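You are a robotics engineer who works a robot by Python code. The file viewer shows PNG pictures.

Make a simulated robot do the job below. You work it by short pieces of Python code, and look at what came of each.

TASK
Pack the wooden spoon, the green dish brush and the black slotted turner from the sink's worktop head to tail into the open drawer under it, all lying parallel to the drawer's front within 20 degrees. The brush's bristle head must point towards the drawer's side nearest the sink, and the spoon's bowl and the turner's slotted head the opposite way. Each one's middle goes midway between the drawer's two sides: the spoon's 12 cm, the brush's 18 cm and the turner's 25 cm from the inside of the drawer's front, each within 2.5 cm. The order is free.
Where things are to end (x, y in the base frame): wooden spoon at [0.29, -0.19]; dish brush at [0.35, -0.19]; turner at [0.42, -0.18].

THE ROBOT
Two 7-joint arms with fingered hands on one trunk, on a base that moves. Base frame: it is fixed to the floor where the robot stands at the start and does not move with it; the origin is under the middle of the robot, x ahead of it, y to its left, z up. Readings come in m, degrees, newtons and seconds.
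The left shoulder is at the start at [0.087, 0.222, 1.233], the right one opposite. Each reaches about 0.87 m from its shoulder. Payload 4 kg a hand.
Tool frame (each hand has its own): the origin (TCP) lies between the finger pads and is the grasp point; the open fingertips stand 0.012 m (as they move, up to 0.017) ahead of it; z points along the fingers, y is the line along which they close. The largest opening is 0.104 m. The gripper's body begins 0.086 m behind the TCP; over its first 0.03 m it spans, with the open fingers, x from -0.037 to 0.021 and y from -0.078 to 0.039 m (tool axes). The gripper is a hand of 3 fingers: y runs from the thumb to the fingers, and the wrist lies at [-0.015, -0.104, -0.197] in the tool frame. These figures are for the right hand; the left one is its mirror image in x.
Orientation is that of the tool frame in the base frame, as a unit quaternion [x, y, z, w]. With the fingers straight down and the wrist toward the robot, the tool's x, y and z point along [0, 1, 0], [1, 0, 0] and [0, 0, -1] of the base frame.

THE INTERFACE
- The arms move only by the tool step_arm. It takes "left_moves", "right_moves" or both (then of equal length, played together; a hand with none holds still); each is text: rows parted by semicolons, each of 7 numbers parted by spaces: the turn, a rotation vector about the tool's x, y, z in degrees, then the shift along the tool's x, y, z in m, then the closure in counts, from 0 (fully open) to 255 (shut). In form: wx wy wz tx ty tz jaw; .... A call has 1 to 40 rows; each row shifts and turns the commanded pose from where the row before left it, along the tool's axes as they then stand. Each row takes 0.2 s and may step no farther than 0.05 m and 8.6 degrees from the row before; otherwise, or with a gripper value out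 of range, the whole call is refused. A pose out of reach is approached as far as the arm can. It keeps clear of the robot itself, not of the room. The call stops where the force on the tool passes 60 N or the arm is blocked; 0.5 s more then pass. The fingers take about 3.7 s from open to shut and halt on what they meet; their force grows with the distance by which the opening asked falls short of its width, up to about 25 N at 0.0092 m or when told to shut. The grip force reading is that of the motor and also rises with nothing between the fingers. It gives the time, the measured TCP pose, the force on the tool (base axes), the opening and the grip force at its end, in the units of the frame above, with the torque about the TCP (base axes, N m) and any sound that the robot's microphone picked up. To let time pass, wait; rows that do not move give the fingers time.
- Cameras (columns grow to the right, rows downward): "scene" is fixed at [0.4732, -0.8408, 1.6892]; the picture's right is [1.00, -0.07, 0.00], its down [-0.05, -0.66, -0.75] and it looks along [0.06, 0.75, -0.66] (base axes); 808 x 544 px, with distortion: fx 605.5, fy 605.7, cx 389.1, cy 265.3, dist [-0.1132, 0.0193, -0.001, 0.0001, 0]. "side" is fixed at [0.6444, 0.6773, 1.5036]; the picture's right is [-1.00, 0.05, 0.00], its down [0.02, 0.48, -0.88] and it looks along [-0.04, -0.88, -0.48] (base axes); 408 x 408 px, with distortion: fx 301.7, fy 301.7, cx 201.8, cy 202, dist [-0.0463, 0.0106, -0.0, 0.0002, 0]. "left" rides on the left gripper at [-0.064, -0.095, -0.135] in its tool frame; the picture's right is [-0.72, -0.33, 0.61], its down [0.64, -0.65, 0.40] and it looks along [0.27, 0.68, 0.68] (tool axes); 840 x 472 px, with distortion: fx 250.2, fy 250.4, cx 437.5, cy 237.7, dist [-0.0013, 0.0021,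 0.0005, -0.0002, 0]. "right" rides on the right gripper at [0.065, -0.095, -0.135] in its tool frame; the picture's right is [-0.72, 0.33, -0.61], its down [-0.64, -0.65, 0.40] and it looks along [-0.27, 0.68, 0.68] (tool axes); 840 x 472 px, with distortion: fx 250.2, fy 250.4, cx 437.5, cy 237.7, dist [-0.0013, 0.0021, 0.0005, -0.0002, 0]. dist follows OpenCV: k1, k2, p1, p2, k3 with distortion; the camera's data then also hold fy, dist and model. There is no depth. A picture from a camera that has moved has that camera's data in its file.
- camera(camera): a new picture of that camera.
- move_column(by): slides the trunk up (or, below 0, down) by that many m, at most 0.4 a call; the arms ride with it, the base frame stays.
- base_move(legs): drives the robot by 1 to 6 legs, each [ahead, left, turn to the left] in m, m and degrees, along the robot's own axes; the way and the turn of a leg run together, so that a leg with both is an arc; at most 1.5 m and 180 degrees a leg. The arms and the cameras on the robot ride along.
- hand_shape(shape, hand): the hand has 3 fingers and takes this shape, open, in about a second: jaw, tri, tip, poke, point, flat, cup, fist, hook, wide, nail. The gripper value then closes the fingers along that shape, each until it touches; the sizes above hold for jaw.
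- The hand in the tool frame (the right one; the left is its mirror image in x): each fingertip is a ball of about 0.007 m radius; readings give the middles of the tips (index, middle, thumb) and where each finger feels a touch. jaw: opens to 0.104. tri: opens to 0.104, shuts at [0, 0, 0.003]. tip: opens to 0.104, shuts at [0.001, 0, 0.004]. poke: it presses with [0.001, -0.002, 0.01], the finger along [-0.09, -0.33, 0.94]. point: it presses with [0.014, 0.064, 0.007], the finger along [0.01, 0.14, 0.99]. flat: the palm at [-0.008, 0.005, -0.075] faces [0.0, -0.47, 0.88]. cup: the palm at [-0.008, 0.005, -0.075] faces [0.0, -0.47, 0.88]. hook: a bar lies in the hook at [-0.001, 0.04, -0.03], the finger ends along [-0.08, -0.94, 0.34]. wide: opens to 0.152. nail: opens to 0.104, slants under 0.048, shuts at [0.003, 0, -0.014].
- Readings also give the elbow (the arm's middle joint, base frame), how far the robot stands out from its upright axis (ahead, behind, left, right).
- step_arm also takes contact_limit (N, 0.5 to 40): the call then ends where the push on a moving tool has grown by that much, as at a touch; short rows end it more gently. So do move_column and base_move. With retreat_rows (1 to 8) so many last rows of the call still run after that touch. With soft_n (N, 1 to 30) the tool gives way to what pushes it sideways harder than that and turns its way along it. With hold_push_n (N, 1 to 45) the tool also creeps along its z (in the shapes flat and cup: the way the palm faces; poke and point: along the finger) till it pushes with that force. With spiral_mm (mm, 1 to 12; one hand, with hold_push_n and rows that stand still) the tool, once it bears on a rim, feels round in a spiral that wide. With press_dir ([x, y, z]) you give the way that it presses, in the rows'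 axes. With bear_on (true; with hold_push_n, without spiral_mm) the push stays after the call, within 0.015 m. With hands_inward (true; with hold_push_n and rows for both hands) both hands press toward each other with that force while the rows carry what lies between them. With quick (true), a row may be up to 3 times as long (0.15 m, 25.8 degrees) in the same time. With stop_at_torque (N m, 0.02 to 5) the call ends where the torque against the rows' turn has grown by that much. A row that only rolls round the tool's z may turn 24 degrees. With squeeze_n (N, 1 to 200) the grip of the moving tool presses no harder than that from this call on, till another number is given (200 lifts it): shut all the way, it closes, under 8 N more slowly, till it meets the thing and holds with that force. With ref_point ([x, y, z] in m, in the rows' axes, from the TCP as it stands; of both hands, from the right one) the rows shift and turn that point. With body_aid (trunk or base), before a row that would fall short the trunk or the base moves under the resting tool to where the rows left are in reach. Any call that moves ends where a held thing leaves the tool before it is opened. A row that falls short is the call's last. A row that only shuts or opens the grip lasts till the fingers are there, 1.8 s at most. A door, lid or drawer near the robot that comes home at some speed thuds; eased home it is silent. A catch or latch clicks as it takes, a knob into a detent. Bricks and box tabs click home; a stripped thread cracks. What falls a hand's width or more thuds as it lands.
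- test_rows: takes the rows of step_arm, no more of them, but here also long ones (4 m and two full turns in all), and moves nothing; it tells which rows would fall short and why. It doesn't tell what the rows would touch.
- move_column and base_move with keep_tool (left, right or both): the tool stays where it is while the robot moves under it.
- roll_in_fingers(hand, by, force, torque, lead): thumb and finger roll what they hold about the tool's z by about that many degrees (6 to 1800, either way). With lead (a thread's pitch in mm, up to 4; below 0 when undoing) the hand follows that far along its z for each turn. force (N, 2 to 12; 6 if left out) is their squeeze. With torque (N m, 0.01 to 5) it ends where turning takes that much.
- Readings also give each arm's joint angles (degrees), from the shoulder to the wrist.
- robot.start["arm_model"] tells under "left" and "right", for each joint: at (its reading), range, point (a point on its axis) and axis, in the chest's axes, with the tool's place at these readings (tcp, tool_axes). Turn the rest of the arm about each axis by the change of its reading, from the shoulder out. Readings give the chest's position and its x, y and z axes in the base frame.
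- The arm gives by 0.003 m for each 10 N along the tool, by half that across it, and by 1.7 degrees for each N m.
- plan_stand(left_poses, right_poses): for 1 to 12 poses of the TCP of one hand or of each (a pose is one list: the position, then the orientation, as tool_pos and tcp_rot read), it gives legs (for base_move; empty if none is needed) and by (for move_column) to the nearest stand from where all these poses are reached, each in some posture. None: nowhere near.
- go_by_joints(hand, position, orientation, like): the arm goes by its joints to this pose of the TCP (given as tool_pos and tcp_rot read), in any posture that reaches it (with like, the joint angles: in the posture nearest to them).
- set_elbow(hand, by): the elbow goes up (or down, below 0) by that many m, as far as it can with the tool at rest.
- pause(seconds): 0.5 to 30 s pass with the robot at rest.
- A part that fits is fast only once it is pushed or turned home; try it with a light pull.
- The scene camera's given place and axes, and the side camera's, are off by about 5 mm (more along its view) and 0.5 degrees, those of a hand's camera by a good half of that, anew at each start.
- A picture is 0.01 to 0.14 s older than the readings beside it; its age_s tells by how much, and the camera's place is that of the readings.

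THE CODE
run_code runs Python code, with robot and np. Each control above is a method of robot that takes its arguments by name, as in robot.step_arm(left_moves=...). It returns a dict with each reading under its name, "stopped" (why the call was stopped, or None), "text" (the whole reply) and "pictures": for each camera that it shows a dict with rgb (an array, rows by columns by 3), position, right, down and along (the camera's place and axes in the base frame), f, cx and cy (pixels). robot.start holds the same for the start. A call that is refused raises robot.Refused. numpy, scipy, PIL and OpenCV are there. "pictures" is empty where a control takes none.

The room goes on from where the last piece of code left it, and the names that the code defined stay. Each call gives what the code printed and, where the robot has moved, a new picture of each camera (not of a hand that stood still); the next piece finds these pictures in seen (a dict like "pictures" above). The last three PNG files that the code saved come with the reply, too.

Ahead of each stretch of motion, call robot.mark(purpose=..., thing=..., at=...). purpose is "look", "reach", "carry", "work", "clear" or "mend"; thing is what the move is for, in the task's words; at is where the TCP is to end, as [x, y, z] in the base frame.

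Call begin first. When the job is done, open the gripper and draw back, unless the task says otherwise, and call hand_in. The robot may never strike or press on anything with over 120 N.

Request:
begin()

```text
The code runs in /workdir/runs/start0.
t: 0.0
left_tool_pos: [0.5564, 0.1209, 1.1399]
left_tcp_rot: [0.707, 0.707, 0.0, -0.001]
left_ft_force: [0.5, -0.1, 0.5]
left_ft_torque: [0.02, 0.0, 0.01]
left_opening: 0.1035
left_finger_force: 0.1
left_shape: jaw
left_fingertips: [[-0.0063, 0.0572, 0.0021], [0.0112, 0.0594, 0.0043], [0.0002, -0.0597, 0.0017]]
left_joint angles: [56.5, 36.6, -22.2, 116.7, 42.0, -115.4, 51.0]
left_elbow: [0.358, 0.3581, 1.1204]
right_tool_pos: [0.4896, -0.3685, 1.2149]
right_tcp_rot: [0.707, 0.707, 0.0, -0.001]
right_ft_force: [-0.1, -0.1, -0.1]
right_ft_torque: [0.01, 0.01, -0.01]
right_opening: 0.1034
right_finger_force: 0.1
right_shape: jaw
right_fingertips: [[0.0055, 0.0587, 0.0035], [-0.0114, 0.0593, 0.0041], [0.0002, -0.0594, 0.0016]]
right_joint angles: [13.8, 113.8, 5.8, 115.2, 100.8, -64.7, 32.7]
right_elbow: [0.0953, -0.5145, 1.3643]
trunk travel left (down, up): [-0.639, 0.301]
robot x, y, heading: [0.0017, 0.0019, 0.1]
stands out: [0.633, 0.306, 0.432, 0.595]
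chest position: [0.0028, -0.002, 1.2235]
chest axes: [[1.0, 0.0, -0.0022], [0.0, 1.0, 0.0011], [0.0022, -0.0011, 1.0]]
at 0 s; pictures: scene, right, left, side
```

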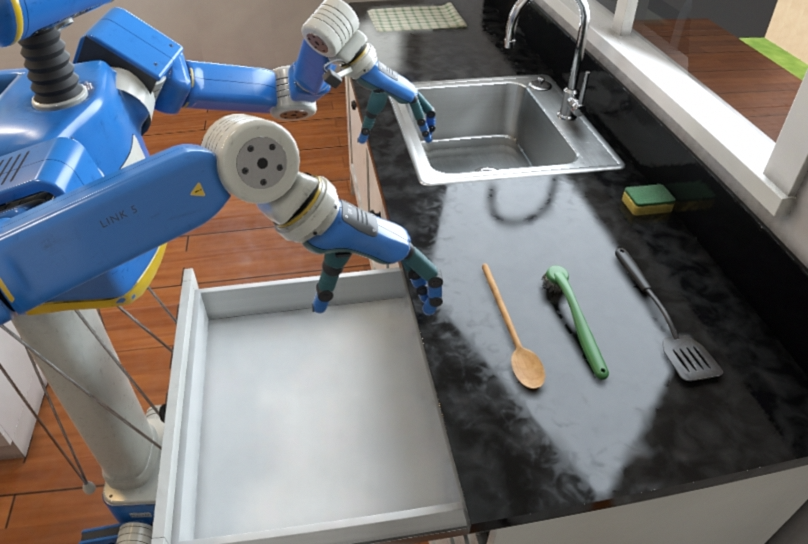

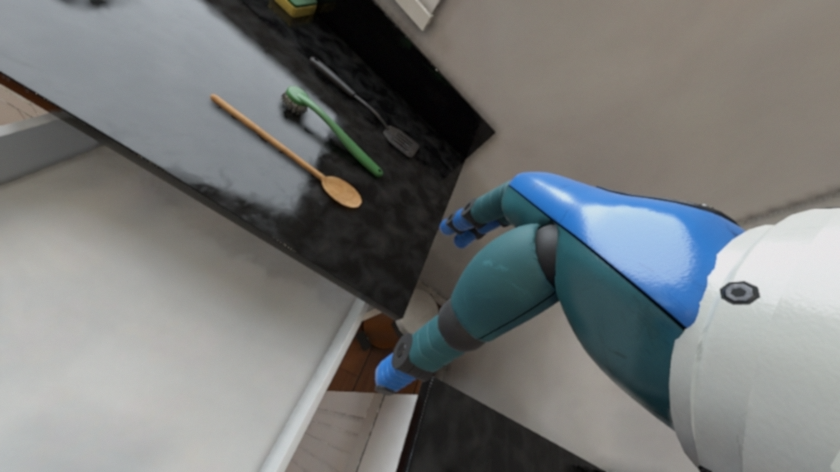

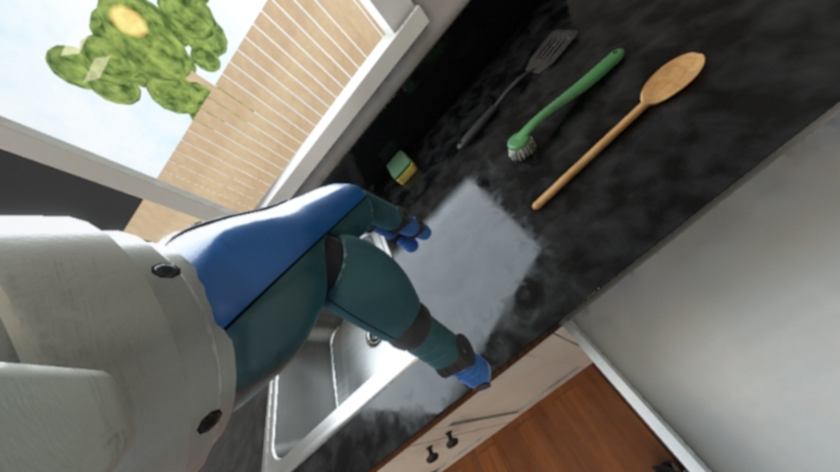

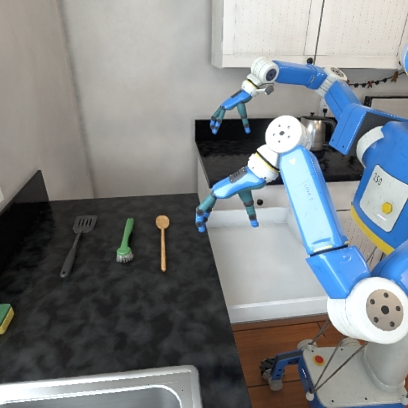

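```python
import cv2, json
from PIL import Image
from scipy.spatial.transform import Rotation as R
S=robot.start
print(S.keys())
P0=S['pictures']
for k,v in P0.items():
    print(k,{a:(b if a!='rgb' else b.shape) for a,b in v.items()})
print(S['arm_model'])
def crop(p,x0,y0,x1,y1,s,name,gamma=1.0):
    im=p['rgb'][y0:y1,x0:x1]
    im=(255*(im/255.)**gamma).astype(np.uint8)
    im=cv2.resize(im,None,fx=s,fy=s,interpolation=cv2.INTER_CUBIC)
    st=10 if s>=5 else 20
    for x in range((x0//st+1)*st,x1,st):
        X=int((x-x0+0.5)*s); cv2.line(im,(X,0),(X,8),(255,255,0),1)
        if x%(2*st)==0: cv2.putText(im,str(x),(X-12,20),0,0.4,(255,255,0),1)
    for y in range((y0//st+1)*st,y1,st):
        Y=int((y-y0+0.5)*s); cv2.line(im,(0,Y),(8,Y),(255,255,0),1)
        if y%(2*st)==0: cv2.putText(im,str(y),(10,Y+4),0,0.4,(255,255,0),1)
    Image.fromarray(im).save(name)
crop(P0['scene'],460,230,740,410,4,'a.png',0.7)
crop(P0['side'],40,195,190,290,7,'b.png',0.7)
crop(P0['left'],440,15,720,225,4,'c.png',0.7)
```

```text
dict_keys(['stopped', 'text', 't', 'left_tool_pos', 'left_tcp_rot', 'left_ft_force', 'left_ft_torque', 'left_opening', 'left_finger_force', 'left_shape', 'left_fingertips', 'left_joint angles', 'left_elbow', 'right_tool_pos', 'right_tcp_rot', 'right_ft_force', 'right_ft_torque', 'right_opening', 'right_finger_force', 'right_shape', 'right_fingertips', 'right_joint angles', 'right_elbow', 'trunk travel left (down, up)', 'robot x, y, heading', 'stands out', 'chest position', 'chest axes', 'pictures', 'arm_model'])
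scene {'position': array([ 0.4732, -0.8408,  1.6892]), 'right': array([ 0.9973, -0.074 ,  0.    ]), 'down': array([-0.0492, -0.6625, -0.7474]), 'along': array([ 0.0553,  0.7454, -0.6644]), 'f': 605.5, 'cx': 389.1, 'cy': 265.3, 'fy': 605.7, 'dist': array([-1.132e-01,  1.930e-02, -1.000e-03,  1.000e-04,  0.000e+00]), 'model': 'radial', 'age_s': 0.031, 'rgb': (544, 808, 3)}
right {'position': array([ 0.3946, -0.303 ,  1.3492]), 'right': array([ 0.3268, -0.7187,  0.6137]), 'down': array([-0.6524, -0.6414, -0.4037]), 'along': array([ 0.6837, -0.2685, -0.6785]), 'f': 250.2, 'cx': 437.5, 'cy': 237.7, 'fy': 250.4, 'dist': array([-0.0013,  0.0021,  0.0005, -0.0002,  0.    ]), 'model': 'radial', 'age_s': 0.037, 'rgb': (472, 840, 3)}
left {'position': array([0.4636, 0.0551, 1.2739]), 'right': array([-0.3277, -0.718 , -0.6142]), 'down': array([-0.654 ,  0.6415, -0.4009]), 'along': array([ 0.6818,  0.2702, -0.6797]), 'f': 250.2, 'cx': 437.5, 'cy': 237.7, 'fy': 250.4, 'dist': array([-0.0013,  0.0021,  0.0005, -0.0002,  0.    ]), 'model': 'radial', 'age_s': 0.038, 'rgb': (472, 840, 3)}
side {'position': array([0.6444, 0.6773, 1.5036]), 'right': array([-0.9988,  0.0487,  0.    ]), 'down': array([ 0.0233,  0.4776, -0.8782]), 'along': array([-0.0428, -0.8772, -0.4782]), 'f': 301.7, 'cx': 201.8, 'cy': 202.0, 'fy': 301.7, 'dist': array([-0.0463,  0.0106, -0.    ,  0.0002,  0.    ]), 'model': 'radial', 'age_s': 0.024, 'rgb': (408, 408, 3)}
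{'left': {'at': [56.47, 36.63, -22.23, 116.72, 42.01, -115.36, 50.99], 'range': [[-66.0, 170.0], [-23.0, 147.0], [-147.0, 147.0], [2.0, 144.0], [-164.0, 164.0], [-115.0, 115.0], [-172.0, 172.0]], 'point': [[0.0673, 0.1563, 0.0009], [0.0845, 0.2236, 0.0097], [0.16, 0.2688, -0.0285], [0.3548, 0.358, -0.1007], [0.4042, 0.2915, -0.0335], [0.4467, 0.1389, 0.1157], [0.4799, 0.1389, 0.0719]], 'axis': [[0.0007, -0.9557, -0.2945], [0.5506, -0.2455, 0.7978], [-0.7869, -0.4715, 0.398], [0.0495, -0.6912, -0.721], [-0.1955, 0.7012, -0.6856], [-0.6188, -0.6306, -0.4685], [-0.6038, 0.0003, 0.7971]], 'slides': [False, False, False, False, False, False, False], 'tcp': [0.5517, 0.1237, -0.0813], 'tool_axes': [[-0.0009, 1.0, -0.0011], [1.0, 0.0009, 0.0025], [0.0025, -0.0011, -1.0]]}, 'right': {'at': [13.84, 113.76, 5.78, 115.15, 100.83, -64.66, 32.72], 'range': [[-66.0, 170.0], [-23.0, 147.0], [-147.0, 147.0], [2.0, 144.0], [-164.0, 164.0], [-115.0, 115.0], [-172.0, 172.0]], 'point': [[0.0673, -0.1537, 0.0012], [0.0722, -0.2235, 0.0018], [0.0695, -0.3114, 0.0403], [0.0914, -0.5133, 0.1396], [0.1911, -0.4866, 0.1666], [0.3792, -0.3802, 0.1924], [0.4124, -0.3802, 0.1486]], 'axis': [[-0.0007, -0.955, 0.2965], [-0.9705, -0.0709, -0.2305], [-0.0283, -0.9158, 0.4006], [-0.3361, 0.3862, 0.859], [0.8641, 0.4892, 0.1182], [0.4311, -0.8407, 0.3278], [0.6046, -0.0006, -0.7966]], 'slides': [False, False, False, False, False, False, False], 'tcp': [0.4843, -0.3653, -0.0045], 'tool_axes': [[-0.0005, 1.0, -0.0011], [1.0, 0.0005, 0.0034], [0.0034, -0.0011, -1.0]]}}
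at 0 s; pictures: a.png, b.png, c.png
```

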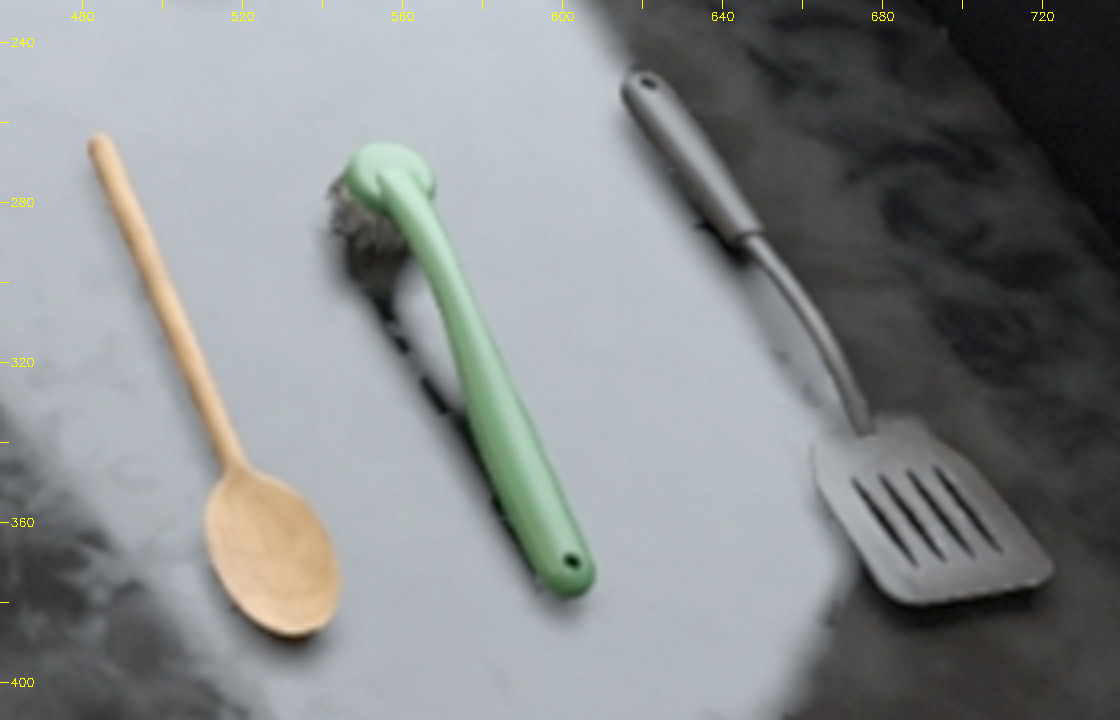

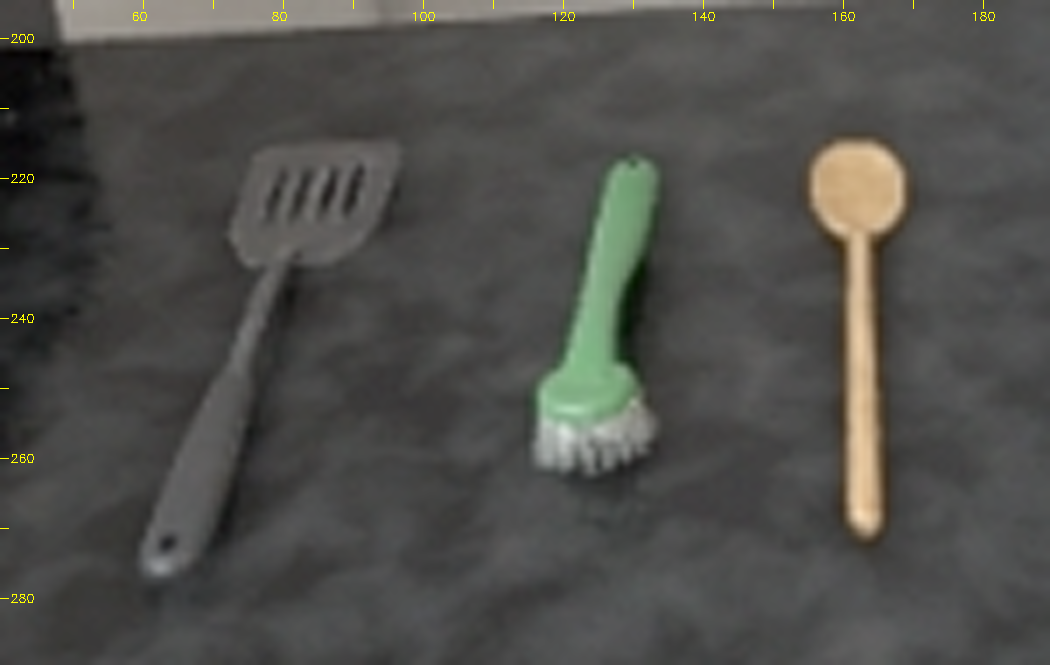

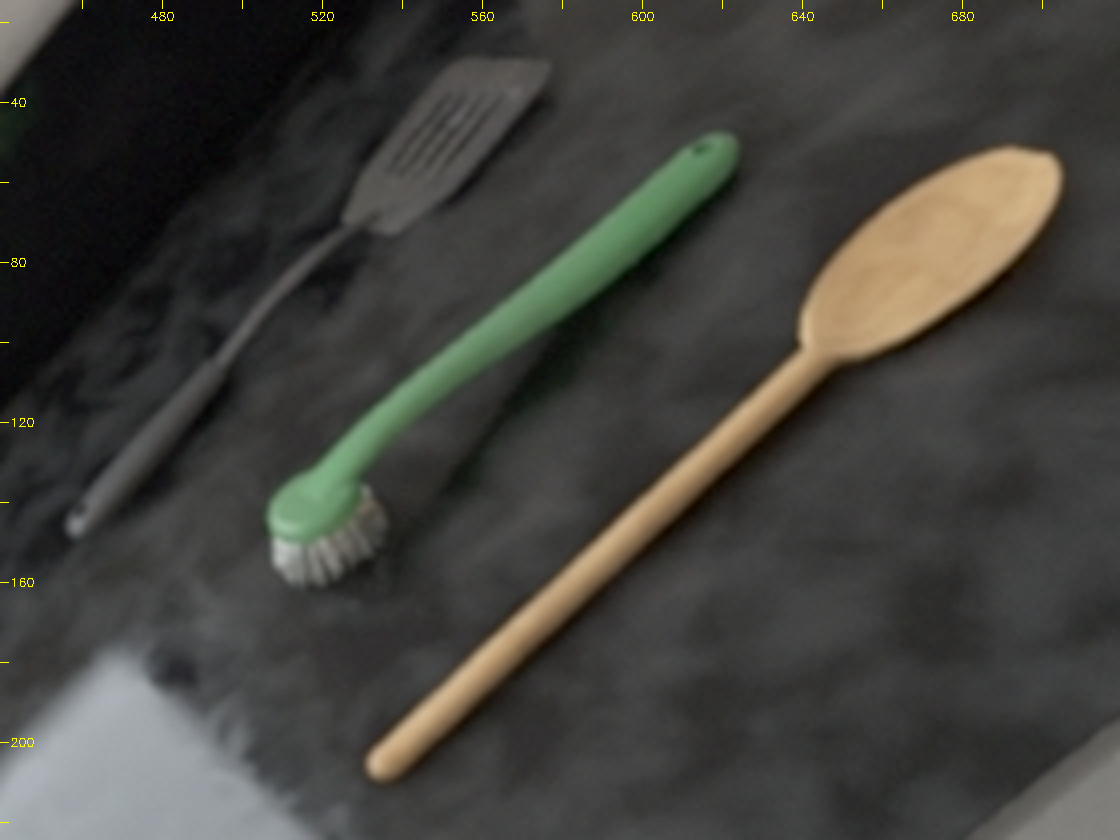

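```python
crop(P0['right'],195,40,435,220,5,'a.png',0.7)
crop(P0['scene'],140,250,500,544,3,'b.png',1.0)
crop(P0['side'],180,170,360,340,5,'c.png',1.3)
```

```text
at 0 s; pictures: a.png, b.png, c.png
```

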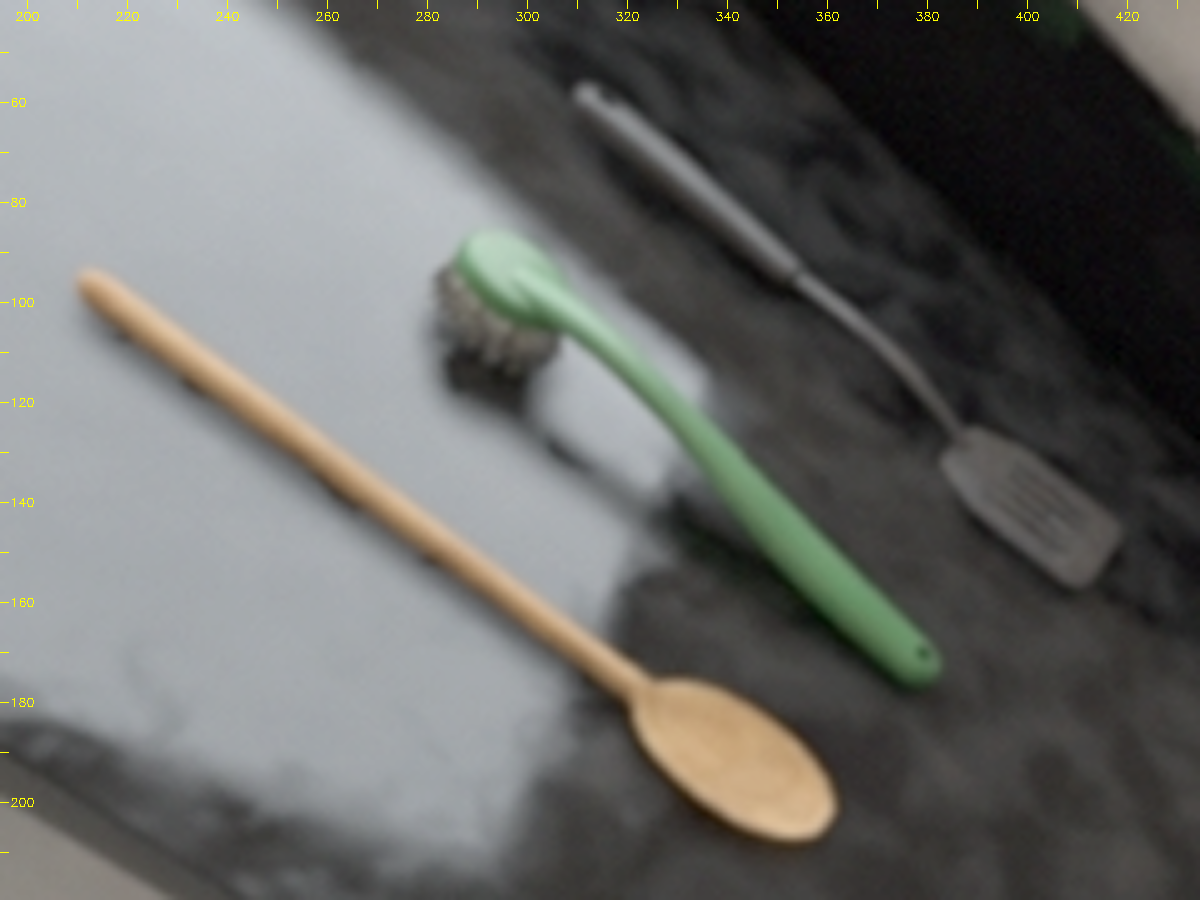

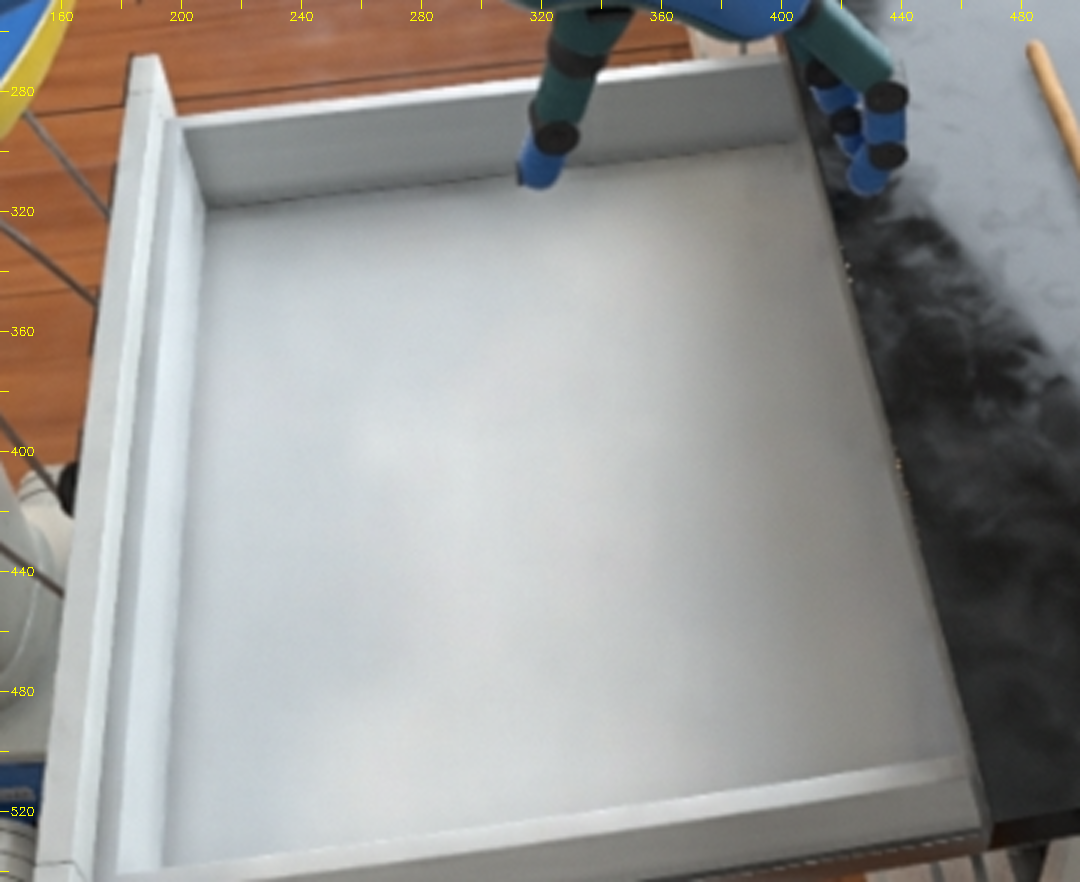

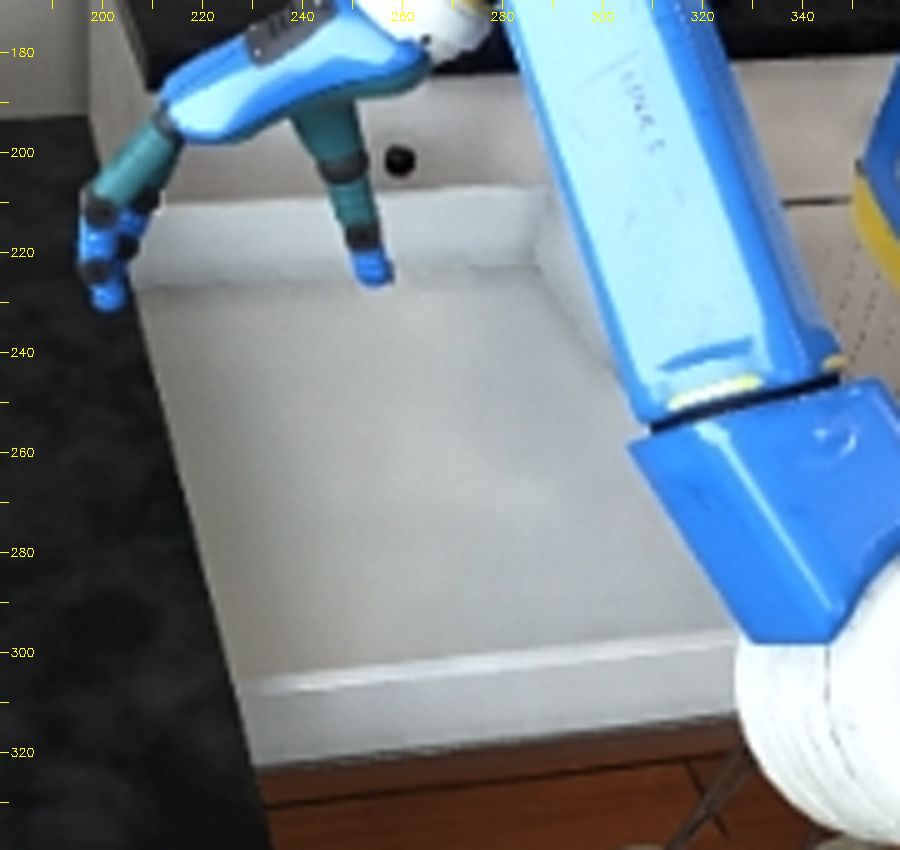

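```python
np.set_printoptions(precision=4,suppress=True,linewidth=160)
def Kof(p): return np.array([[p['f'],0,p['cx']],[0,p['fy'],p['cy']],[0,0,1.]])
def Rof(p):
    M=np.array([p['right'],p['down'],p['along']],float)
    u,s,vt=np.linalg.svd(M); return u@vt
def ray(p,uv):
    n=cv2.undistortPoints(np.array([[uv]],float),Kof(p),np.array(p['dist'],float))[0,0]
    d=Rof(p).T@np.array([n[0],n[1],1]); return np.array(p['position'],float),d/np.linalg.norm(d)
def proj(p,X):
    X=np.atleast_2d(np.array(X,float)); Xc=(X-p['position'])@Rof(p).T
    return cv2.projectPoints(Xc,np.zeros(3),np.zeros(3),Kof(p),np.array(p['dist'],float))[0][:,0]
def tri(obs):
    A=np.zeros((3,3));b=np.zeros(3)
    for p,uv in obs:
        o,d=ray(p,uv);M=np.eye(3)-np.outer(d,d);A+=M;b+=M@o
    X=np.linalg.solve(A,b)
    return X,[np.round(proj(p,X)[0]-uv,1).tolist() for p,uv in obs]
def onz(p,uv,z):
    o,d=ray(p,uv); return o+d*(z-o[2])/d[2]
def c2(x0,y0,s): return lambda X,Y:(x0+X/s-0.5,y0+Y/s-0.5)
sc=c2(460,230,4); sd=c2(40,195,7); lf=c2(440,15,4); rt=c2(195,40,5)
pts={
'spoon_end':dict(scene=sc(99,143),side=sd(866,528),left=lf(381,766),right=rt(90,283)),
'spoon_neck':dict(scene=sc(237,470),side=sd(859,235),left=lf(818,357),right=rt(640,692)),
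'spoon_tip':dict(scene=sc(303,634),side=sd(858,141),left=lf(1052,156),right=rt(826,825)),
'brush_hole':dict(scene=sc(572,561),side=sd(635,163),left=lf(700,150),right=rt(923,654)),
'brush_head':dict(scene=sc(389,174),side=sd(586,388),left=lf(312,500),right=rt(510,270)),
'turner_hole':dict(scene=sc(648,83),side=sd(167,543),left=lf(79,513),right=rt(607,96)),
'turner_ferr':dict(scene=sc(750,238),side=sd(238,372),left=lf(218,364),right=rt(797,277)),
'turner_neck':dict(scene=sc(866,430),side=sd(288,255),left=lf(360,222),right=rt(958,436)),
}
T={}
for k,v in pts.items():
    X,e=tri([(P0[c],uv) for c,uv in v.items()]); T[k]=X; print(k,X,e)
    print('    hands only',tri([(P0[c],uv) for c,uv in v.items() if c in('left','right')]))
```

```text
spoon_end [0.7214 0.0141 0.9202] [[0.6, -1.9], [0.3, 1.3], [2.9, -1.1], [0.8, -0.3]]
    hands only (array([0.7251, 0.0179, 0.9155]), [[0.6, 0.6], [0.6, -0.5]])
spoon_neck [ 0.7392 -0.1954  0.9208] [[0.3, -1.9], [-0.2, 2.1], [6.2, -4.5], [0.5, -1.0]]
    hands only (array([ 0.7467, -0.1935,  0.9102]), [[0.7, 0.7], [0.5, -0.5]])
spoon_tip [ 0.7449 -0.2824  0.9219] [[-0.1, -1.8], [-0.0, 2.2], [5.3, -7.2], [0.2, 0.1]]
    hands only (array([ 0.7509, -0.2815,  0.9121]), [[-0.8, -0.8], [-0.5, 0.5]])
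brush_hole [ 0.8612 -0.2592  0.9265] [[-0.7, -2.0], [-0.9, 2.1], [5.9, -5.3], [0.1, -0.8]]
    hands only (array([ 0.8742, -0.2589,  0.9139]), [[0.4, 0.4], [0.3, -0.3]])
brush_head [ 0.842  -0.0461  0.947 ] [[0.1, -2.3], [0.3, 1.9], [2.5, -2.0], [1.0, -0.2]]
    hands only (array([ 0.8464, -0.0422,  0.9423]), [[0.4, 0.5], [0.3, -0.5]])
turner_hole [0.9988 0.0267 0.9304] [[-0.3, -1.9], [-0.1, 2.1], [1.9, -2.7], [-0.3, -0.4]]
    hands only (array([1.0127, 0.0334, 0.9202]), [[-0.1, -0.1], [-0.0, 0.1]])
turner_ferr [ 1.0068 -0.0845  0.9294] [[-0.7, -1.9], [-0.3, 2.3], [2.5, -3.1], [0.4, -0.8]]
    hands only (array([ 1.02  , -0.08  ,  0.9188]), [[0.3, 0.3], [0.2, -0.3]])
turner_neck [ 1.0208 -0.1915  0.9187] [[-1.0, -3.6], [-0.9, 2.4], [3.8, -3.7], [0.8, 0.0]]
    hands only (array([ 1.0343, -0.1874,  0.909 ]), [[0.3, 0.4], [0.2, -0.3]])
at 0 s; pictures: none, as the robot has not moved
```

```python
def cropim(p,x0,y0,x1,y1,s,gamma=1.0,marks=None):
    im=p['rgb'][y0:y1,x0:x1]
    im=(255*(im/255.)**gamma).astype(np.uint8)
    im=np.ascontiguousarray(cv2.resize(im,None,fx=s,fy=s,interpolation=cv2.INTER_CUBIC))
    if marks is not None:
        for uv in proj(p,marks):
            cv2.drawMarker(im,(int(round((uv[0]-x0+.5)*s)),int(round((uv[1]-y0+.5)*s))),(255,0,0),cv2.MARKER_CROSS,9,1)
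    return im
def tipsW(r,h):
    return R.from_quat(r[h+'_tcp_rot']).apply(np.array(r[h+'_fingertips']))+np.array(r[h+'_tool_pos'])
TL=tipsW(S,'left');TR=tipsW(S,'right');AL=np.vstack([TL,TR])
print(AL)
a=np.vstack([cropim(P0['scene'],300,260,460,330,7,0.7,AL),cropim(P0['scene'],300,90,460,160,7,0.7,AL)])
Image.fromarray(a).save('a.png')
a=np.vstack([cropim(P0['side'],185,100,275,145,11,0.7,AL),cropim(P0['side'],185,195,275,240,11,0.7,AL)])
Image.fromarray(a).save('b.png')
a=np.hstack([cropim(P0['left'],380,200,520,410,4,0.7,TL),cropim(P0['right'],350,200,490,410,4,0.7,TR)])
Image.fromarray(a).save('c.png')
```

```text
[[ 0.6136  0.1146  1.1377]
 [ 0.6158  0.1321  1.1355]
 [ 0.4967  0.1211  1.1383]
 [ 0.5483 -0.363   1.2113]
 [ 0.5489 -0.3799  1.2107]
 [ 0.4302 -0.3683  1.2134]]
at 0 s; pictures: a.png, b.png, c.png
```

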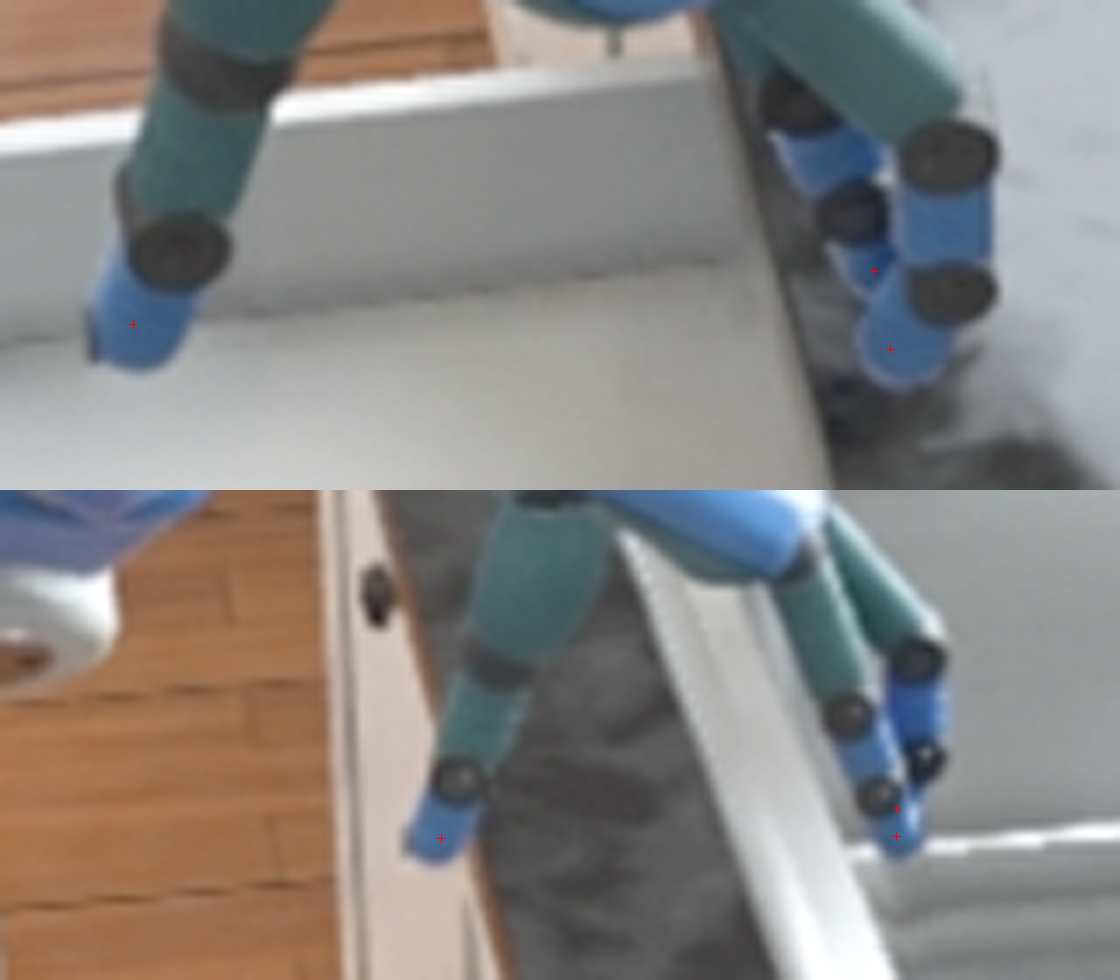

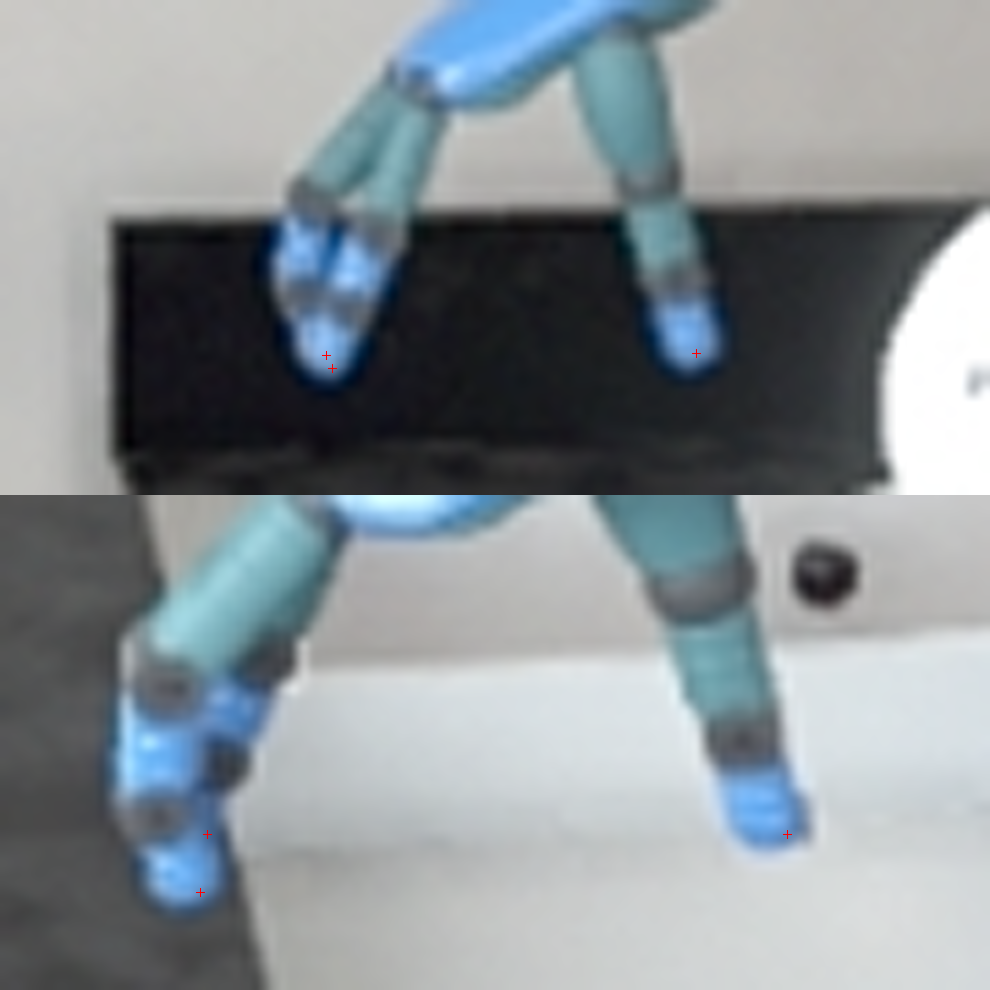

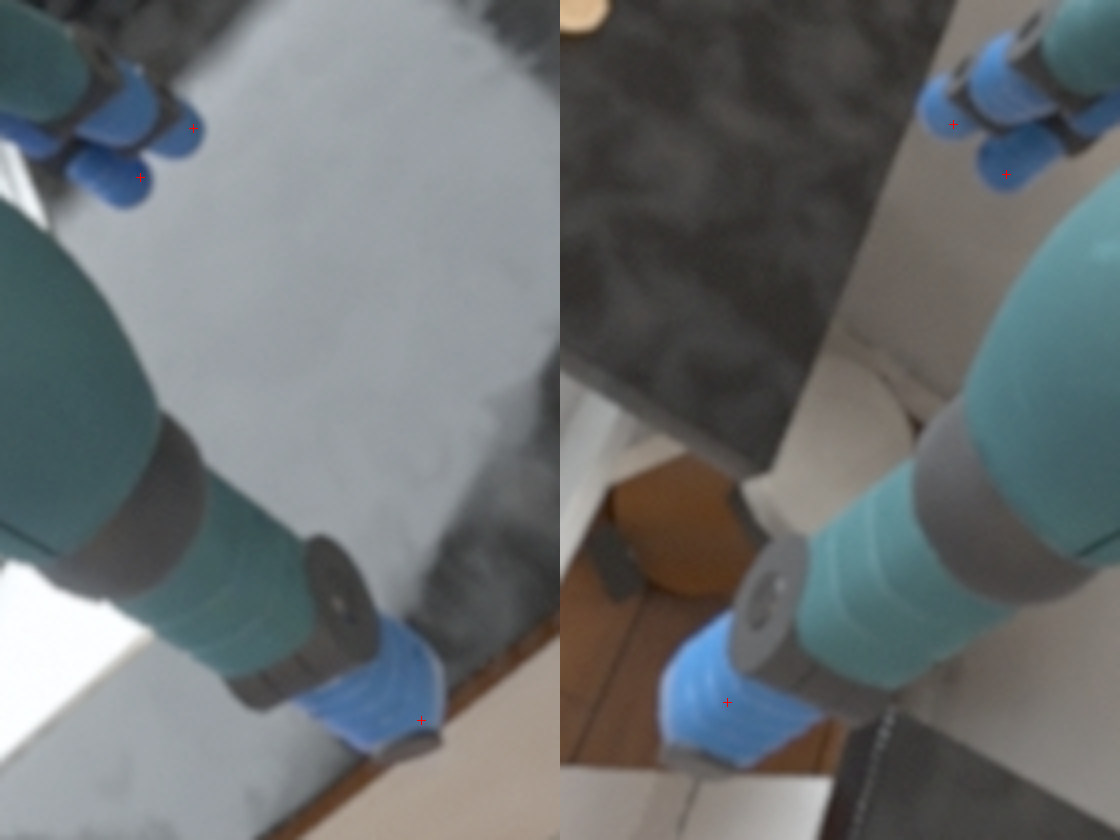

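```python
from scipy.optimize import least_squares
def adj(p,d):
    q=dict(p); M=Rof(p); M2=R.from_rotvec(d[:3]).as_matrix()@M
    q['right'],q['down'],q['along']=M2; q['position']=np.array(p['position'])+M.T@d[3:]
    return q
cams=['scene','side','left','right']
s1=c2(300,260,7);s2=c2(300,90,7);d1=c2(185,100,11);d2=c2(185,195,11);l1=c2(380,200,4);r1=c2(350,200,4)
known=[('scene',P0['scene'],TR[2],s1(138,328),1),('scene',P0['scene'],TR[1],s1(901,346),1),('scene',P0['scene'],TL[2],s2(440,838-490),.8),('scene',P0['scene'],TL[0],s2(899,834-490),.8),
('side',P0['side'],TR[2],d1(689,347),.7),('side',P0['side'],TR[0],d1(325,356),.7),('side',P0['side'],TL[2],d2(767,817-495),.7),('side',P0['side'],TL[1],d2(182,873-495),.7),
('left',P0['left'],TL[0],l1(178,130),1.2),('left',P0['left'],TL[1],l1(124,181),1.2),('left',P0['left'],TL[2],l1(396,712),3),
('right',P0['right'],TR[0],r1(948-560,111),1.2),('right',P0['right'],TR[1],r1(1005-560,164),1.2),('right',P0['right'],TR[2],r1(712-560,712),3)]
free={k:[(c,P0[c],uv,(1.5 if k in('spoon_tip','brush_head','turner_neck') else 0.7)) for c,uv in v.items()] for k,v in pts.items()}
def BA():
    global CAL,T
    keys=list(free)
    X0=np.concatenate([np.zeros(24)]+[tri([(p,uv) for c,p,uv,s in free[k]])[0] for k in keys])
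    def res(x):
        D={c:x[6*i:6*i+6] for i,c in enumerate(cams)}; r=[]
        for c in cams:
            k=1 if c in('scene','side') else 0.6
            r+=list(D[c][:3]/np.radians(0.4*k))+list(D[c][3:]/(np.array([.004,.004,.007])*k))
        for c,p,X,uv,s in known: r+=list((proj(adj(p,D[c]),X)[0]-uv)/s)
        for i,k in enumerate(keys):
            for c,p,uv,s in free[k]: r+=list((proj(adj(p,D[c]),x[24+3*i:27+3*i])[0]-uv)/s)
        return np.array(r)
    o=least_squares(res,X0,x_scale=0.01)
    C=np.sqrt(np.diag(np.linalg.inv(o.jac.T@o.jac)))
    CAL={c:o.x[6*i:6*i+6] for i,c in enumerate(cams)}
    for c in cams: print(c,np.degrees(CAL[c][:3]),CAL[c][3:])
    for i,k in enumerate(keys): T[k]=o.x[24+3*i:27+3*i]; print(k,T[k],C[24+3*i:27+3*i])
    print('rms',np.sqrt(np.mean(o.fun**2)),np.abs(o.fun).max())
BA()
def cal(pics): return {c:adj(p,CAL[c]) for c,p in pics.items()}
Q0=cal(P0)
crop(P0['right'],0,60,450,472,2,'a.png',0.8)
crop(P0['left'],480,90,840,472,3,'b.png',0.8)
```

```text
scene [-0.0541 -0.1037 -0.0873] [-0.0023  0.0008  0.0022]
side [0.2631 0.0274 0.2995] [ 0.0028  0.0003 -0.0064]
left [-0.19   -0.4537 -0.0586] [ 0.002  -0.0002 -0.0055]
right [-0.0356  0.0833  0.0282] [0.001  0.002  0.0032]
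spoon_end [0.7204 0.0119 0.9174] [0.0014 0.0013 0.0018]
spoon_neck [ 0.7376 -0.1976  0.9184] [0.0014 0.0013 0.0018]
spoon_tip [ 0.7417 -0.2849  0.9201] [0.002  0.0019 0.0025]
brush_hole [ 0.8605 -0.2614  0.9238] [0.0019 0.0014 0.0019]
brush_head [ 0.841  -0.0485  0.9444] [0.0026 0.002  0.0027]
turner_hole [0.9997 0.0251 0.9263] [0.0023 0.0016 0.0021]
turner_ferr [ 1.0072 -0.0867  0.9258] [0.0023 0.0016 0.0021]
turner_neck [ 1.0214 -0.1943  0.9144] [0.0033 0.0023 0.0031]
rms 0.49376712613032975 1.890284258743033
at 0 s; pictures: a.png, b.png
```

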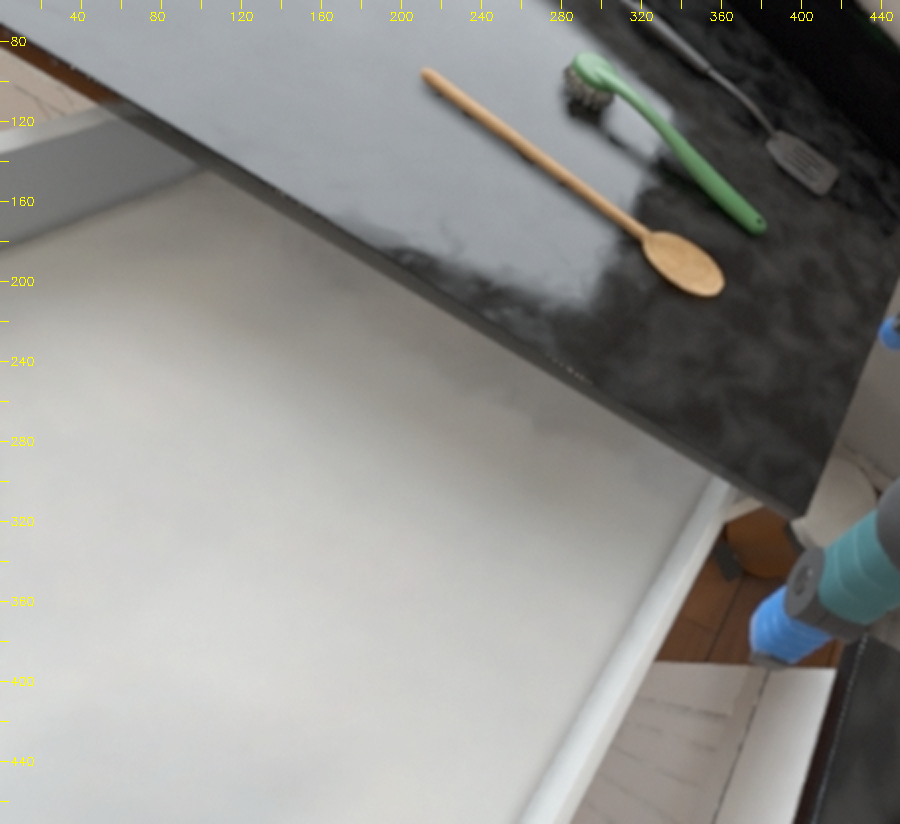

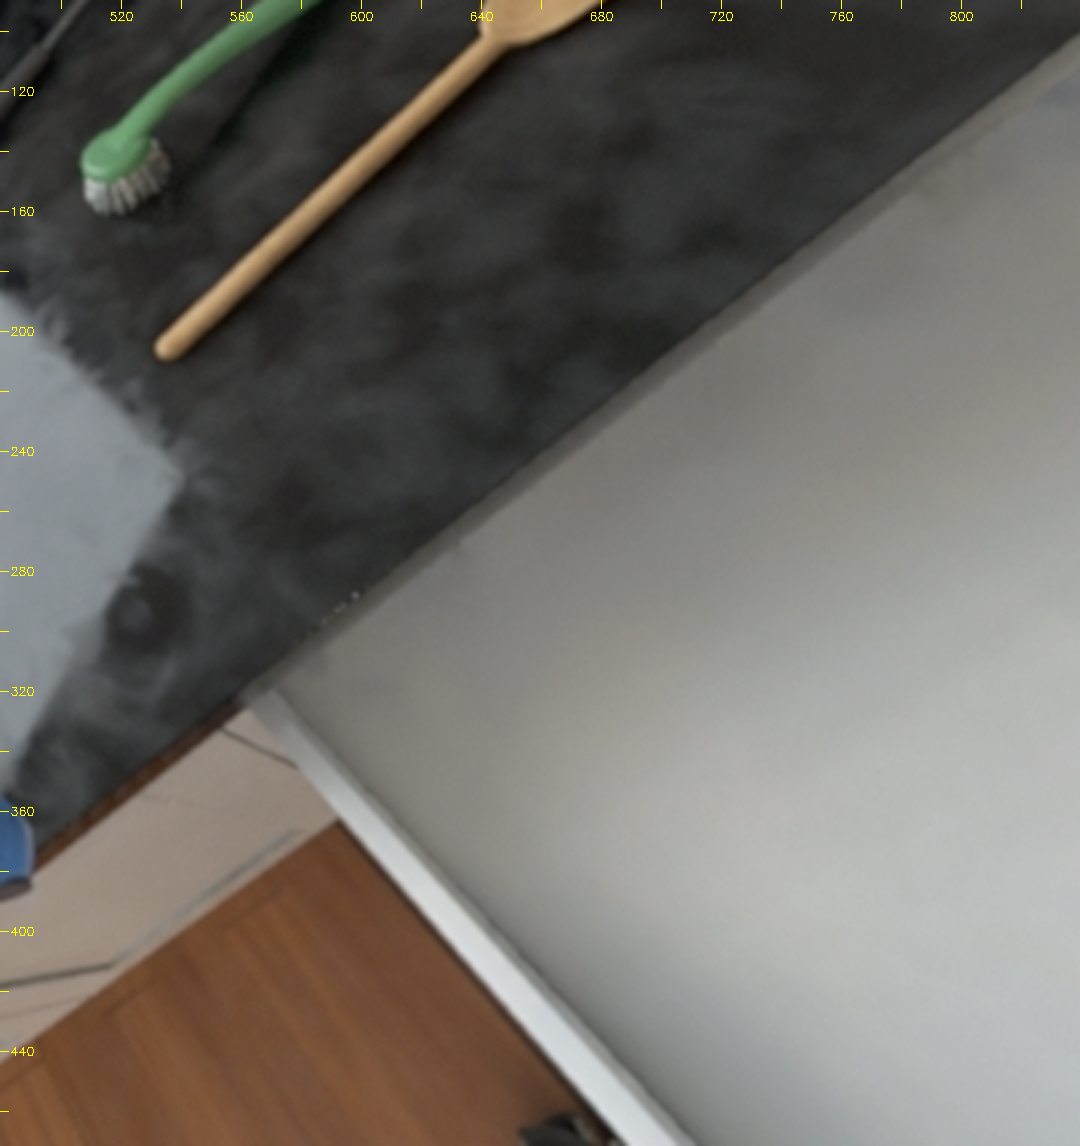

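```python
def line3(obs):
    N=[];b=[]
    for p,uv1,uv2 in obs:
        o,da=ray(p,uv1);_,db=ray(p,uv2);n=np.cross(da,db);n/=np.linalg.norm(n);N.append(n);b.append(n@o)
    return np.array(N),np.array(b)
def atx(L,x):
    N,b=L; s=np.linalg.lstsq(N[:,1:],b-N[:,0]*x,rcond=None)[0]; X=np.r_[x,s]; return X,N@X-b
def aty(L,y):
    N,b=L; s=np.linalg.lstsq(N[:,[0,2]],b-N[:,1]*y,rcond=None)[0]; X=np.r_[s[0],y,s[1]]; return X,N@X-b
sb=c2(140,250,3);db=c2(180,170,5);rb=c2(0,60,2);lb=c2(480,90,3)
L={}
L['left top inner']=line3([(Q0['scene'],sb(185,129),sb(770,64)),(Q0['side'],db(260,680),db(730,630)),(Q0['left'],lb(280,693),lb(697,1143)),(Q0['right'],rb(0,152),rb(110,120))])
L['left floor']=line3([(Q0['scene'],sb(207,209),sb(790,142)),(Q0['right'],rb(0,249),rb(200,172))])
L['right top inner']=line3([(Q0['scene'],sb(165,866),sb(950,757)),(Q0['side'],db(170,207),db(530,190)),(Q0['right'],rb(712,478),rb(520,820))])
for k in L:
    print(k,atx(L[k],0.25),atx(L[k],0.55))
L['edge']=line3([(Q0['scene'],sb(790,50),sb(990,820)),(Q0['side'],db(88,118),db(272,845)),(Q0['left'],lb(240,697),lb(1075,33)),(Q0['right'],rb(0,36),rb(806,514))])
print(aty(L['edge'],0.0),aty(L['edge'],-0.4))
print('corner',tri([(Q0['scene'],sb(990,822)),(Q0['side'],db(88,116)),(Q0['right'],rb(806,514))]))
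for z in (0.76,0.77,0.78,0.79):
    print(z,onz(Q0['scene'],sb(207,209),z),onz(Q0['scene'],sb(790,142),z),onz(Q0['scene'],sb(163,862),z),onz(Q0['side'],db(537,265),z),onz(Q0['side'],db(140,289),z))
for z in (0.84,0.85,0.86,0.87,.88):
    print(z,onz(Q0['scene'],sb(183,129),z),onz(Q0['scene'],sb(117,872),z),onz(Q0['scene'],sb(157,56),z),onz(Q0['scene'],sb(72,862),z))
```

```text
left top inner (array([0.25  , 0.0621, 0.8433]), array([ 0.0008, -0.0018,  0.0029,  0.0012])) (array([0.55  , 0.0872, 0.8446]), array([ 0.0009, -0.0025,  0.0042,  0.0021]))
left floor (array([0.25  , 0.0644, 0.7641]), array([0., 0.])) (array([0.55  , 0.0922, 0.7627]), array([0., 0.]))
right top inner (array([ 0.25  , -0.4434,  0.8416]), array([-0.0077,  0.0066, -0.0106])) (array([ 0.55  , -0.4194,  0.8453]), array([-0.0089,  0.0076, -0.0122]))
(array([0.5663, 0.    , 0.905 ]), array([ 0.0012,  0.0007,  0.0012, -0.0018])) (array([ 0.5997, -0.4   ,  0.9105]), array([-0.0017, -0.0002,  0.0017, -0.0002]))
corner (array([ 0.6066, -0.4874,  0.9081]), [[0.9, -0.7], [-0.1, -0.0], [-0.3, 1.0]])
0.76 [0.1562 0.0601 0.76  ] [0.5728 0.097  0.76  ] [ 0.196  -0.4148  0.76  ] [ 0.195  -0.4613  0.76  ] [ 0.5619 -0.4367  0.76  ]
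0.77 [0.1596 0.0504 0.77  ] [0.5717 0.0869 0.77  ] [ 0.199  -0.4194  0.77  ] [ 0.201 -0.446  0.77 ] [ 0.5629 -0.4217  0.77  ]
0.78 [0.163  0.0407 0.78  ] [0.5706 0.0768 0.78  ] [ 0.202 -0.424  0.78 ] [ 0.2069 -0.4306  0.78  ] [ 0.564  -0.4067  0.78  ]
0.79 [0.1664 0.031  0.79  ] [0.5695 0.0667 0.79  ] [ 0.2049 -0.4286  0.79  ] [ 0.2129 -0.4153  0.79  ] [ 0.5651 -0.3917  0.79  ]
0.84 [0.1561 0.0587 0.84  ] [ 0.1981 -0.4556  0.84  ] [0.1258 0.1352 0.84  ] [ 0.1754 -0.4498  0.84  ]
0.85 [0.1598 0.0481 0.85  ] [ 0.2014 -0.4601  0.85  ] [0.1298 0.1237 0.85  ] [ 0.1789 -0.4544  0.85  ]
0.86 [0.1636 0.0375 0.86  ] [ 0.2046 -0.4647  0.86  ] [0.1339 0.1122 0.86  ] [ 0.1823 -0.459   0.86  ]
0.87 [0.1673 0.0269 0.87  ] [ 0.2078 -0.4692  0.87  ] [0.138  0.1007 0.87  ] [ 0.1858 -0.4636  0.87  ]
0.88 [0.171  0.0163 0.88  ] [ 0.211  -0.4737  0.88  ] [0.1421 0.0892 0.88  ] [ 0.1893 -0.4682  0.88  ]
at 0 s; pictures: none, as the robot has not moved
```

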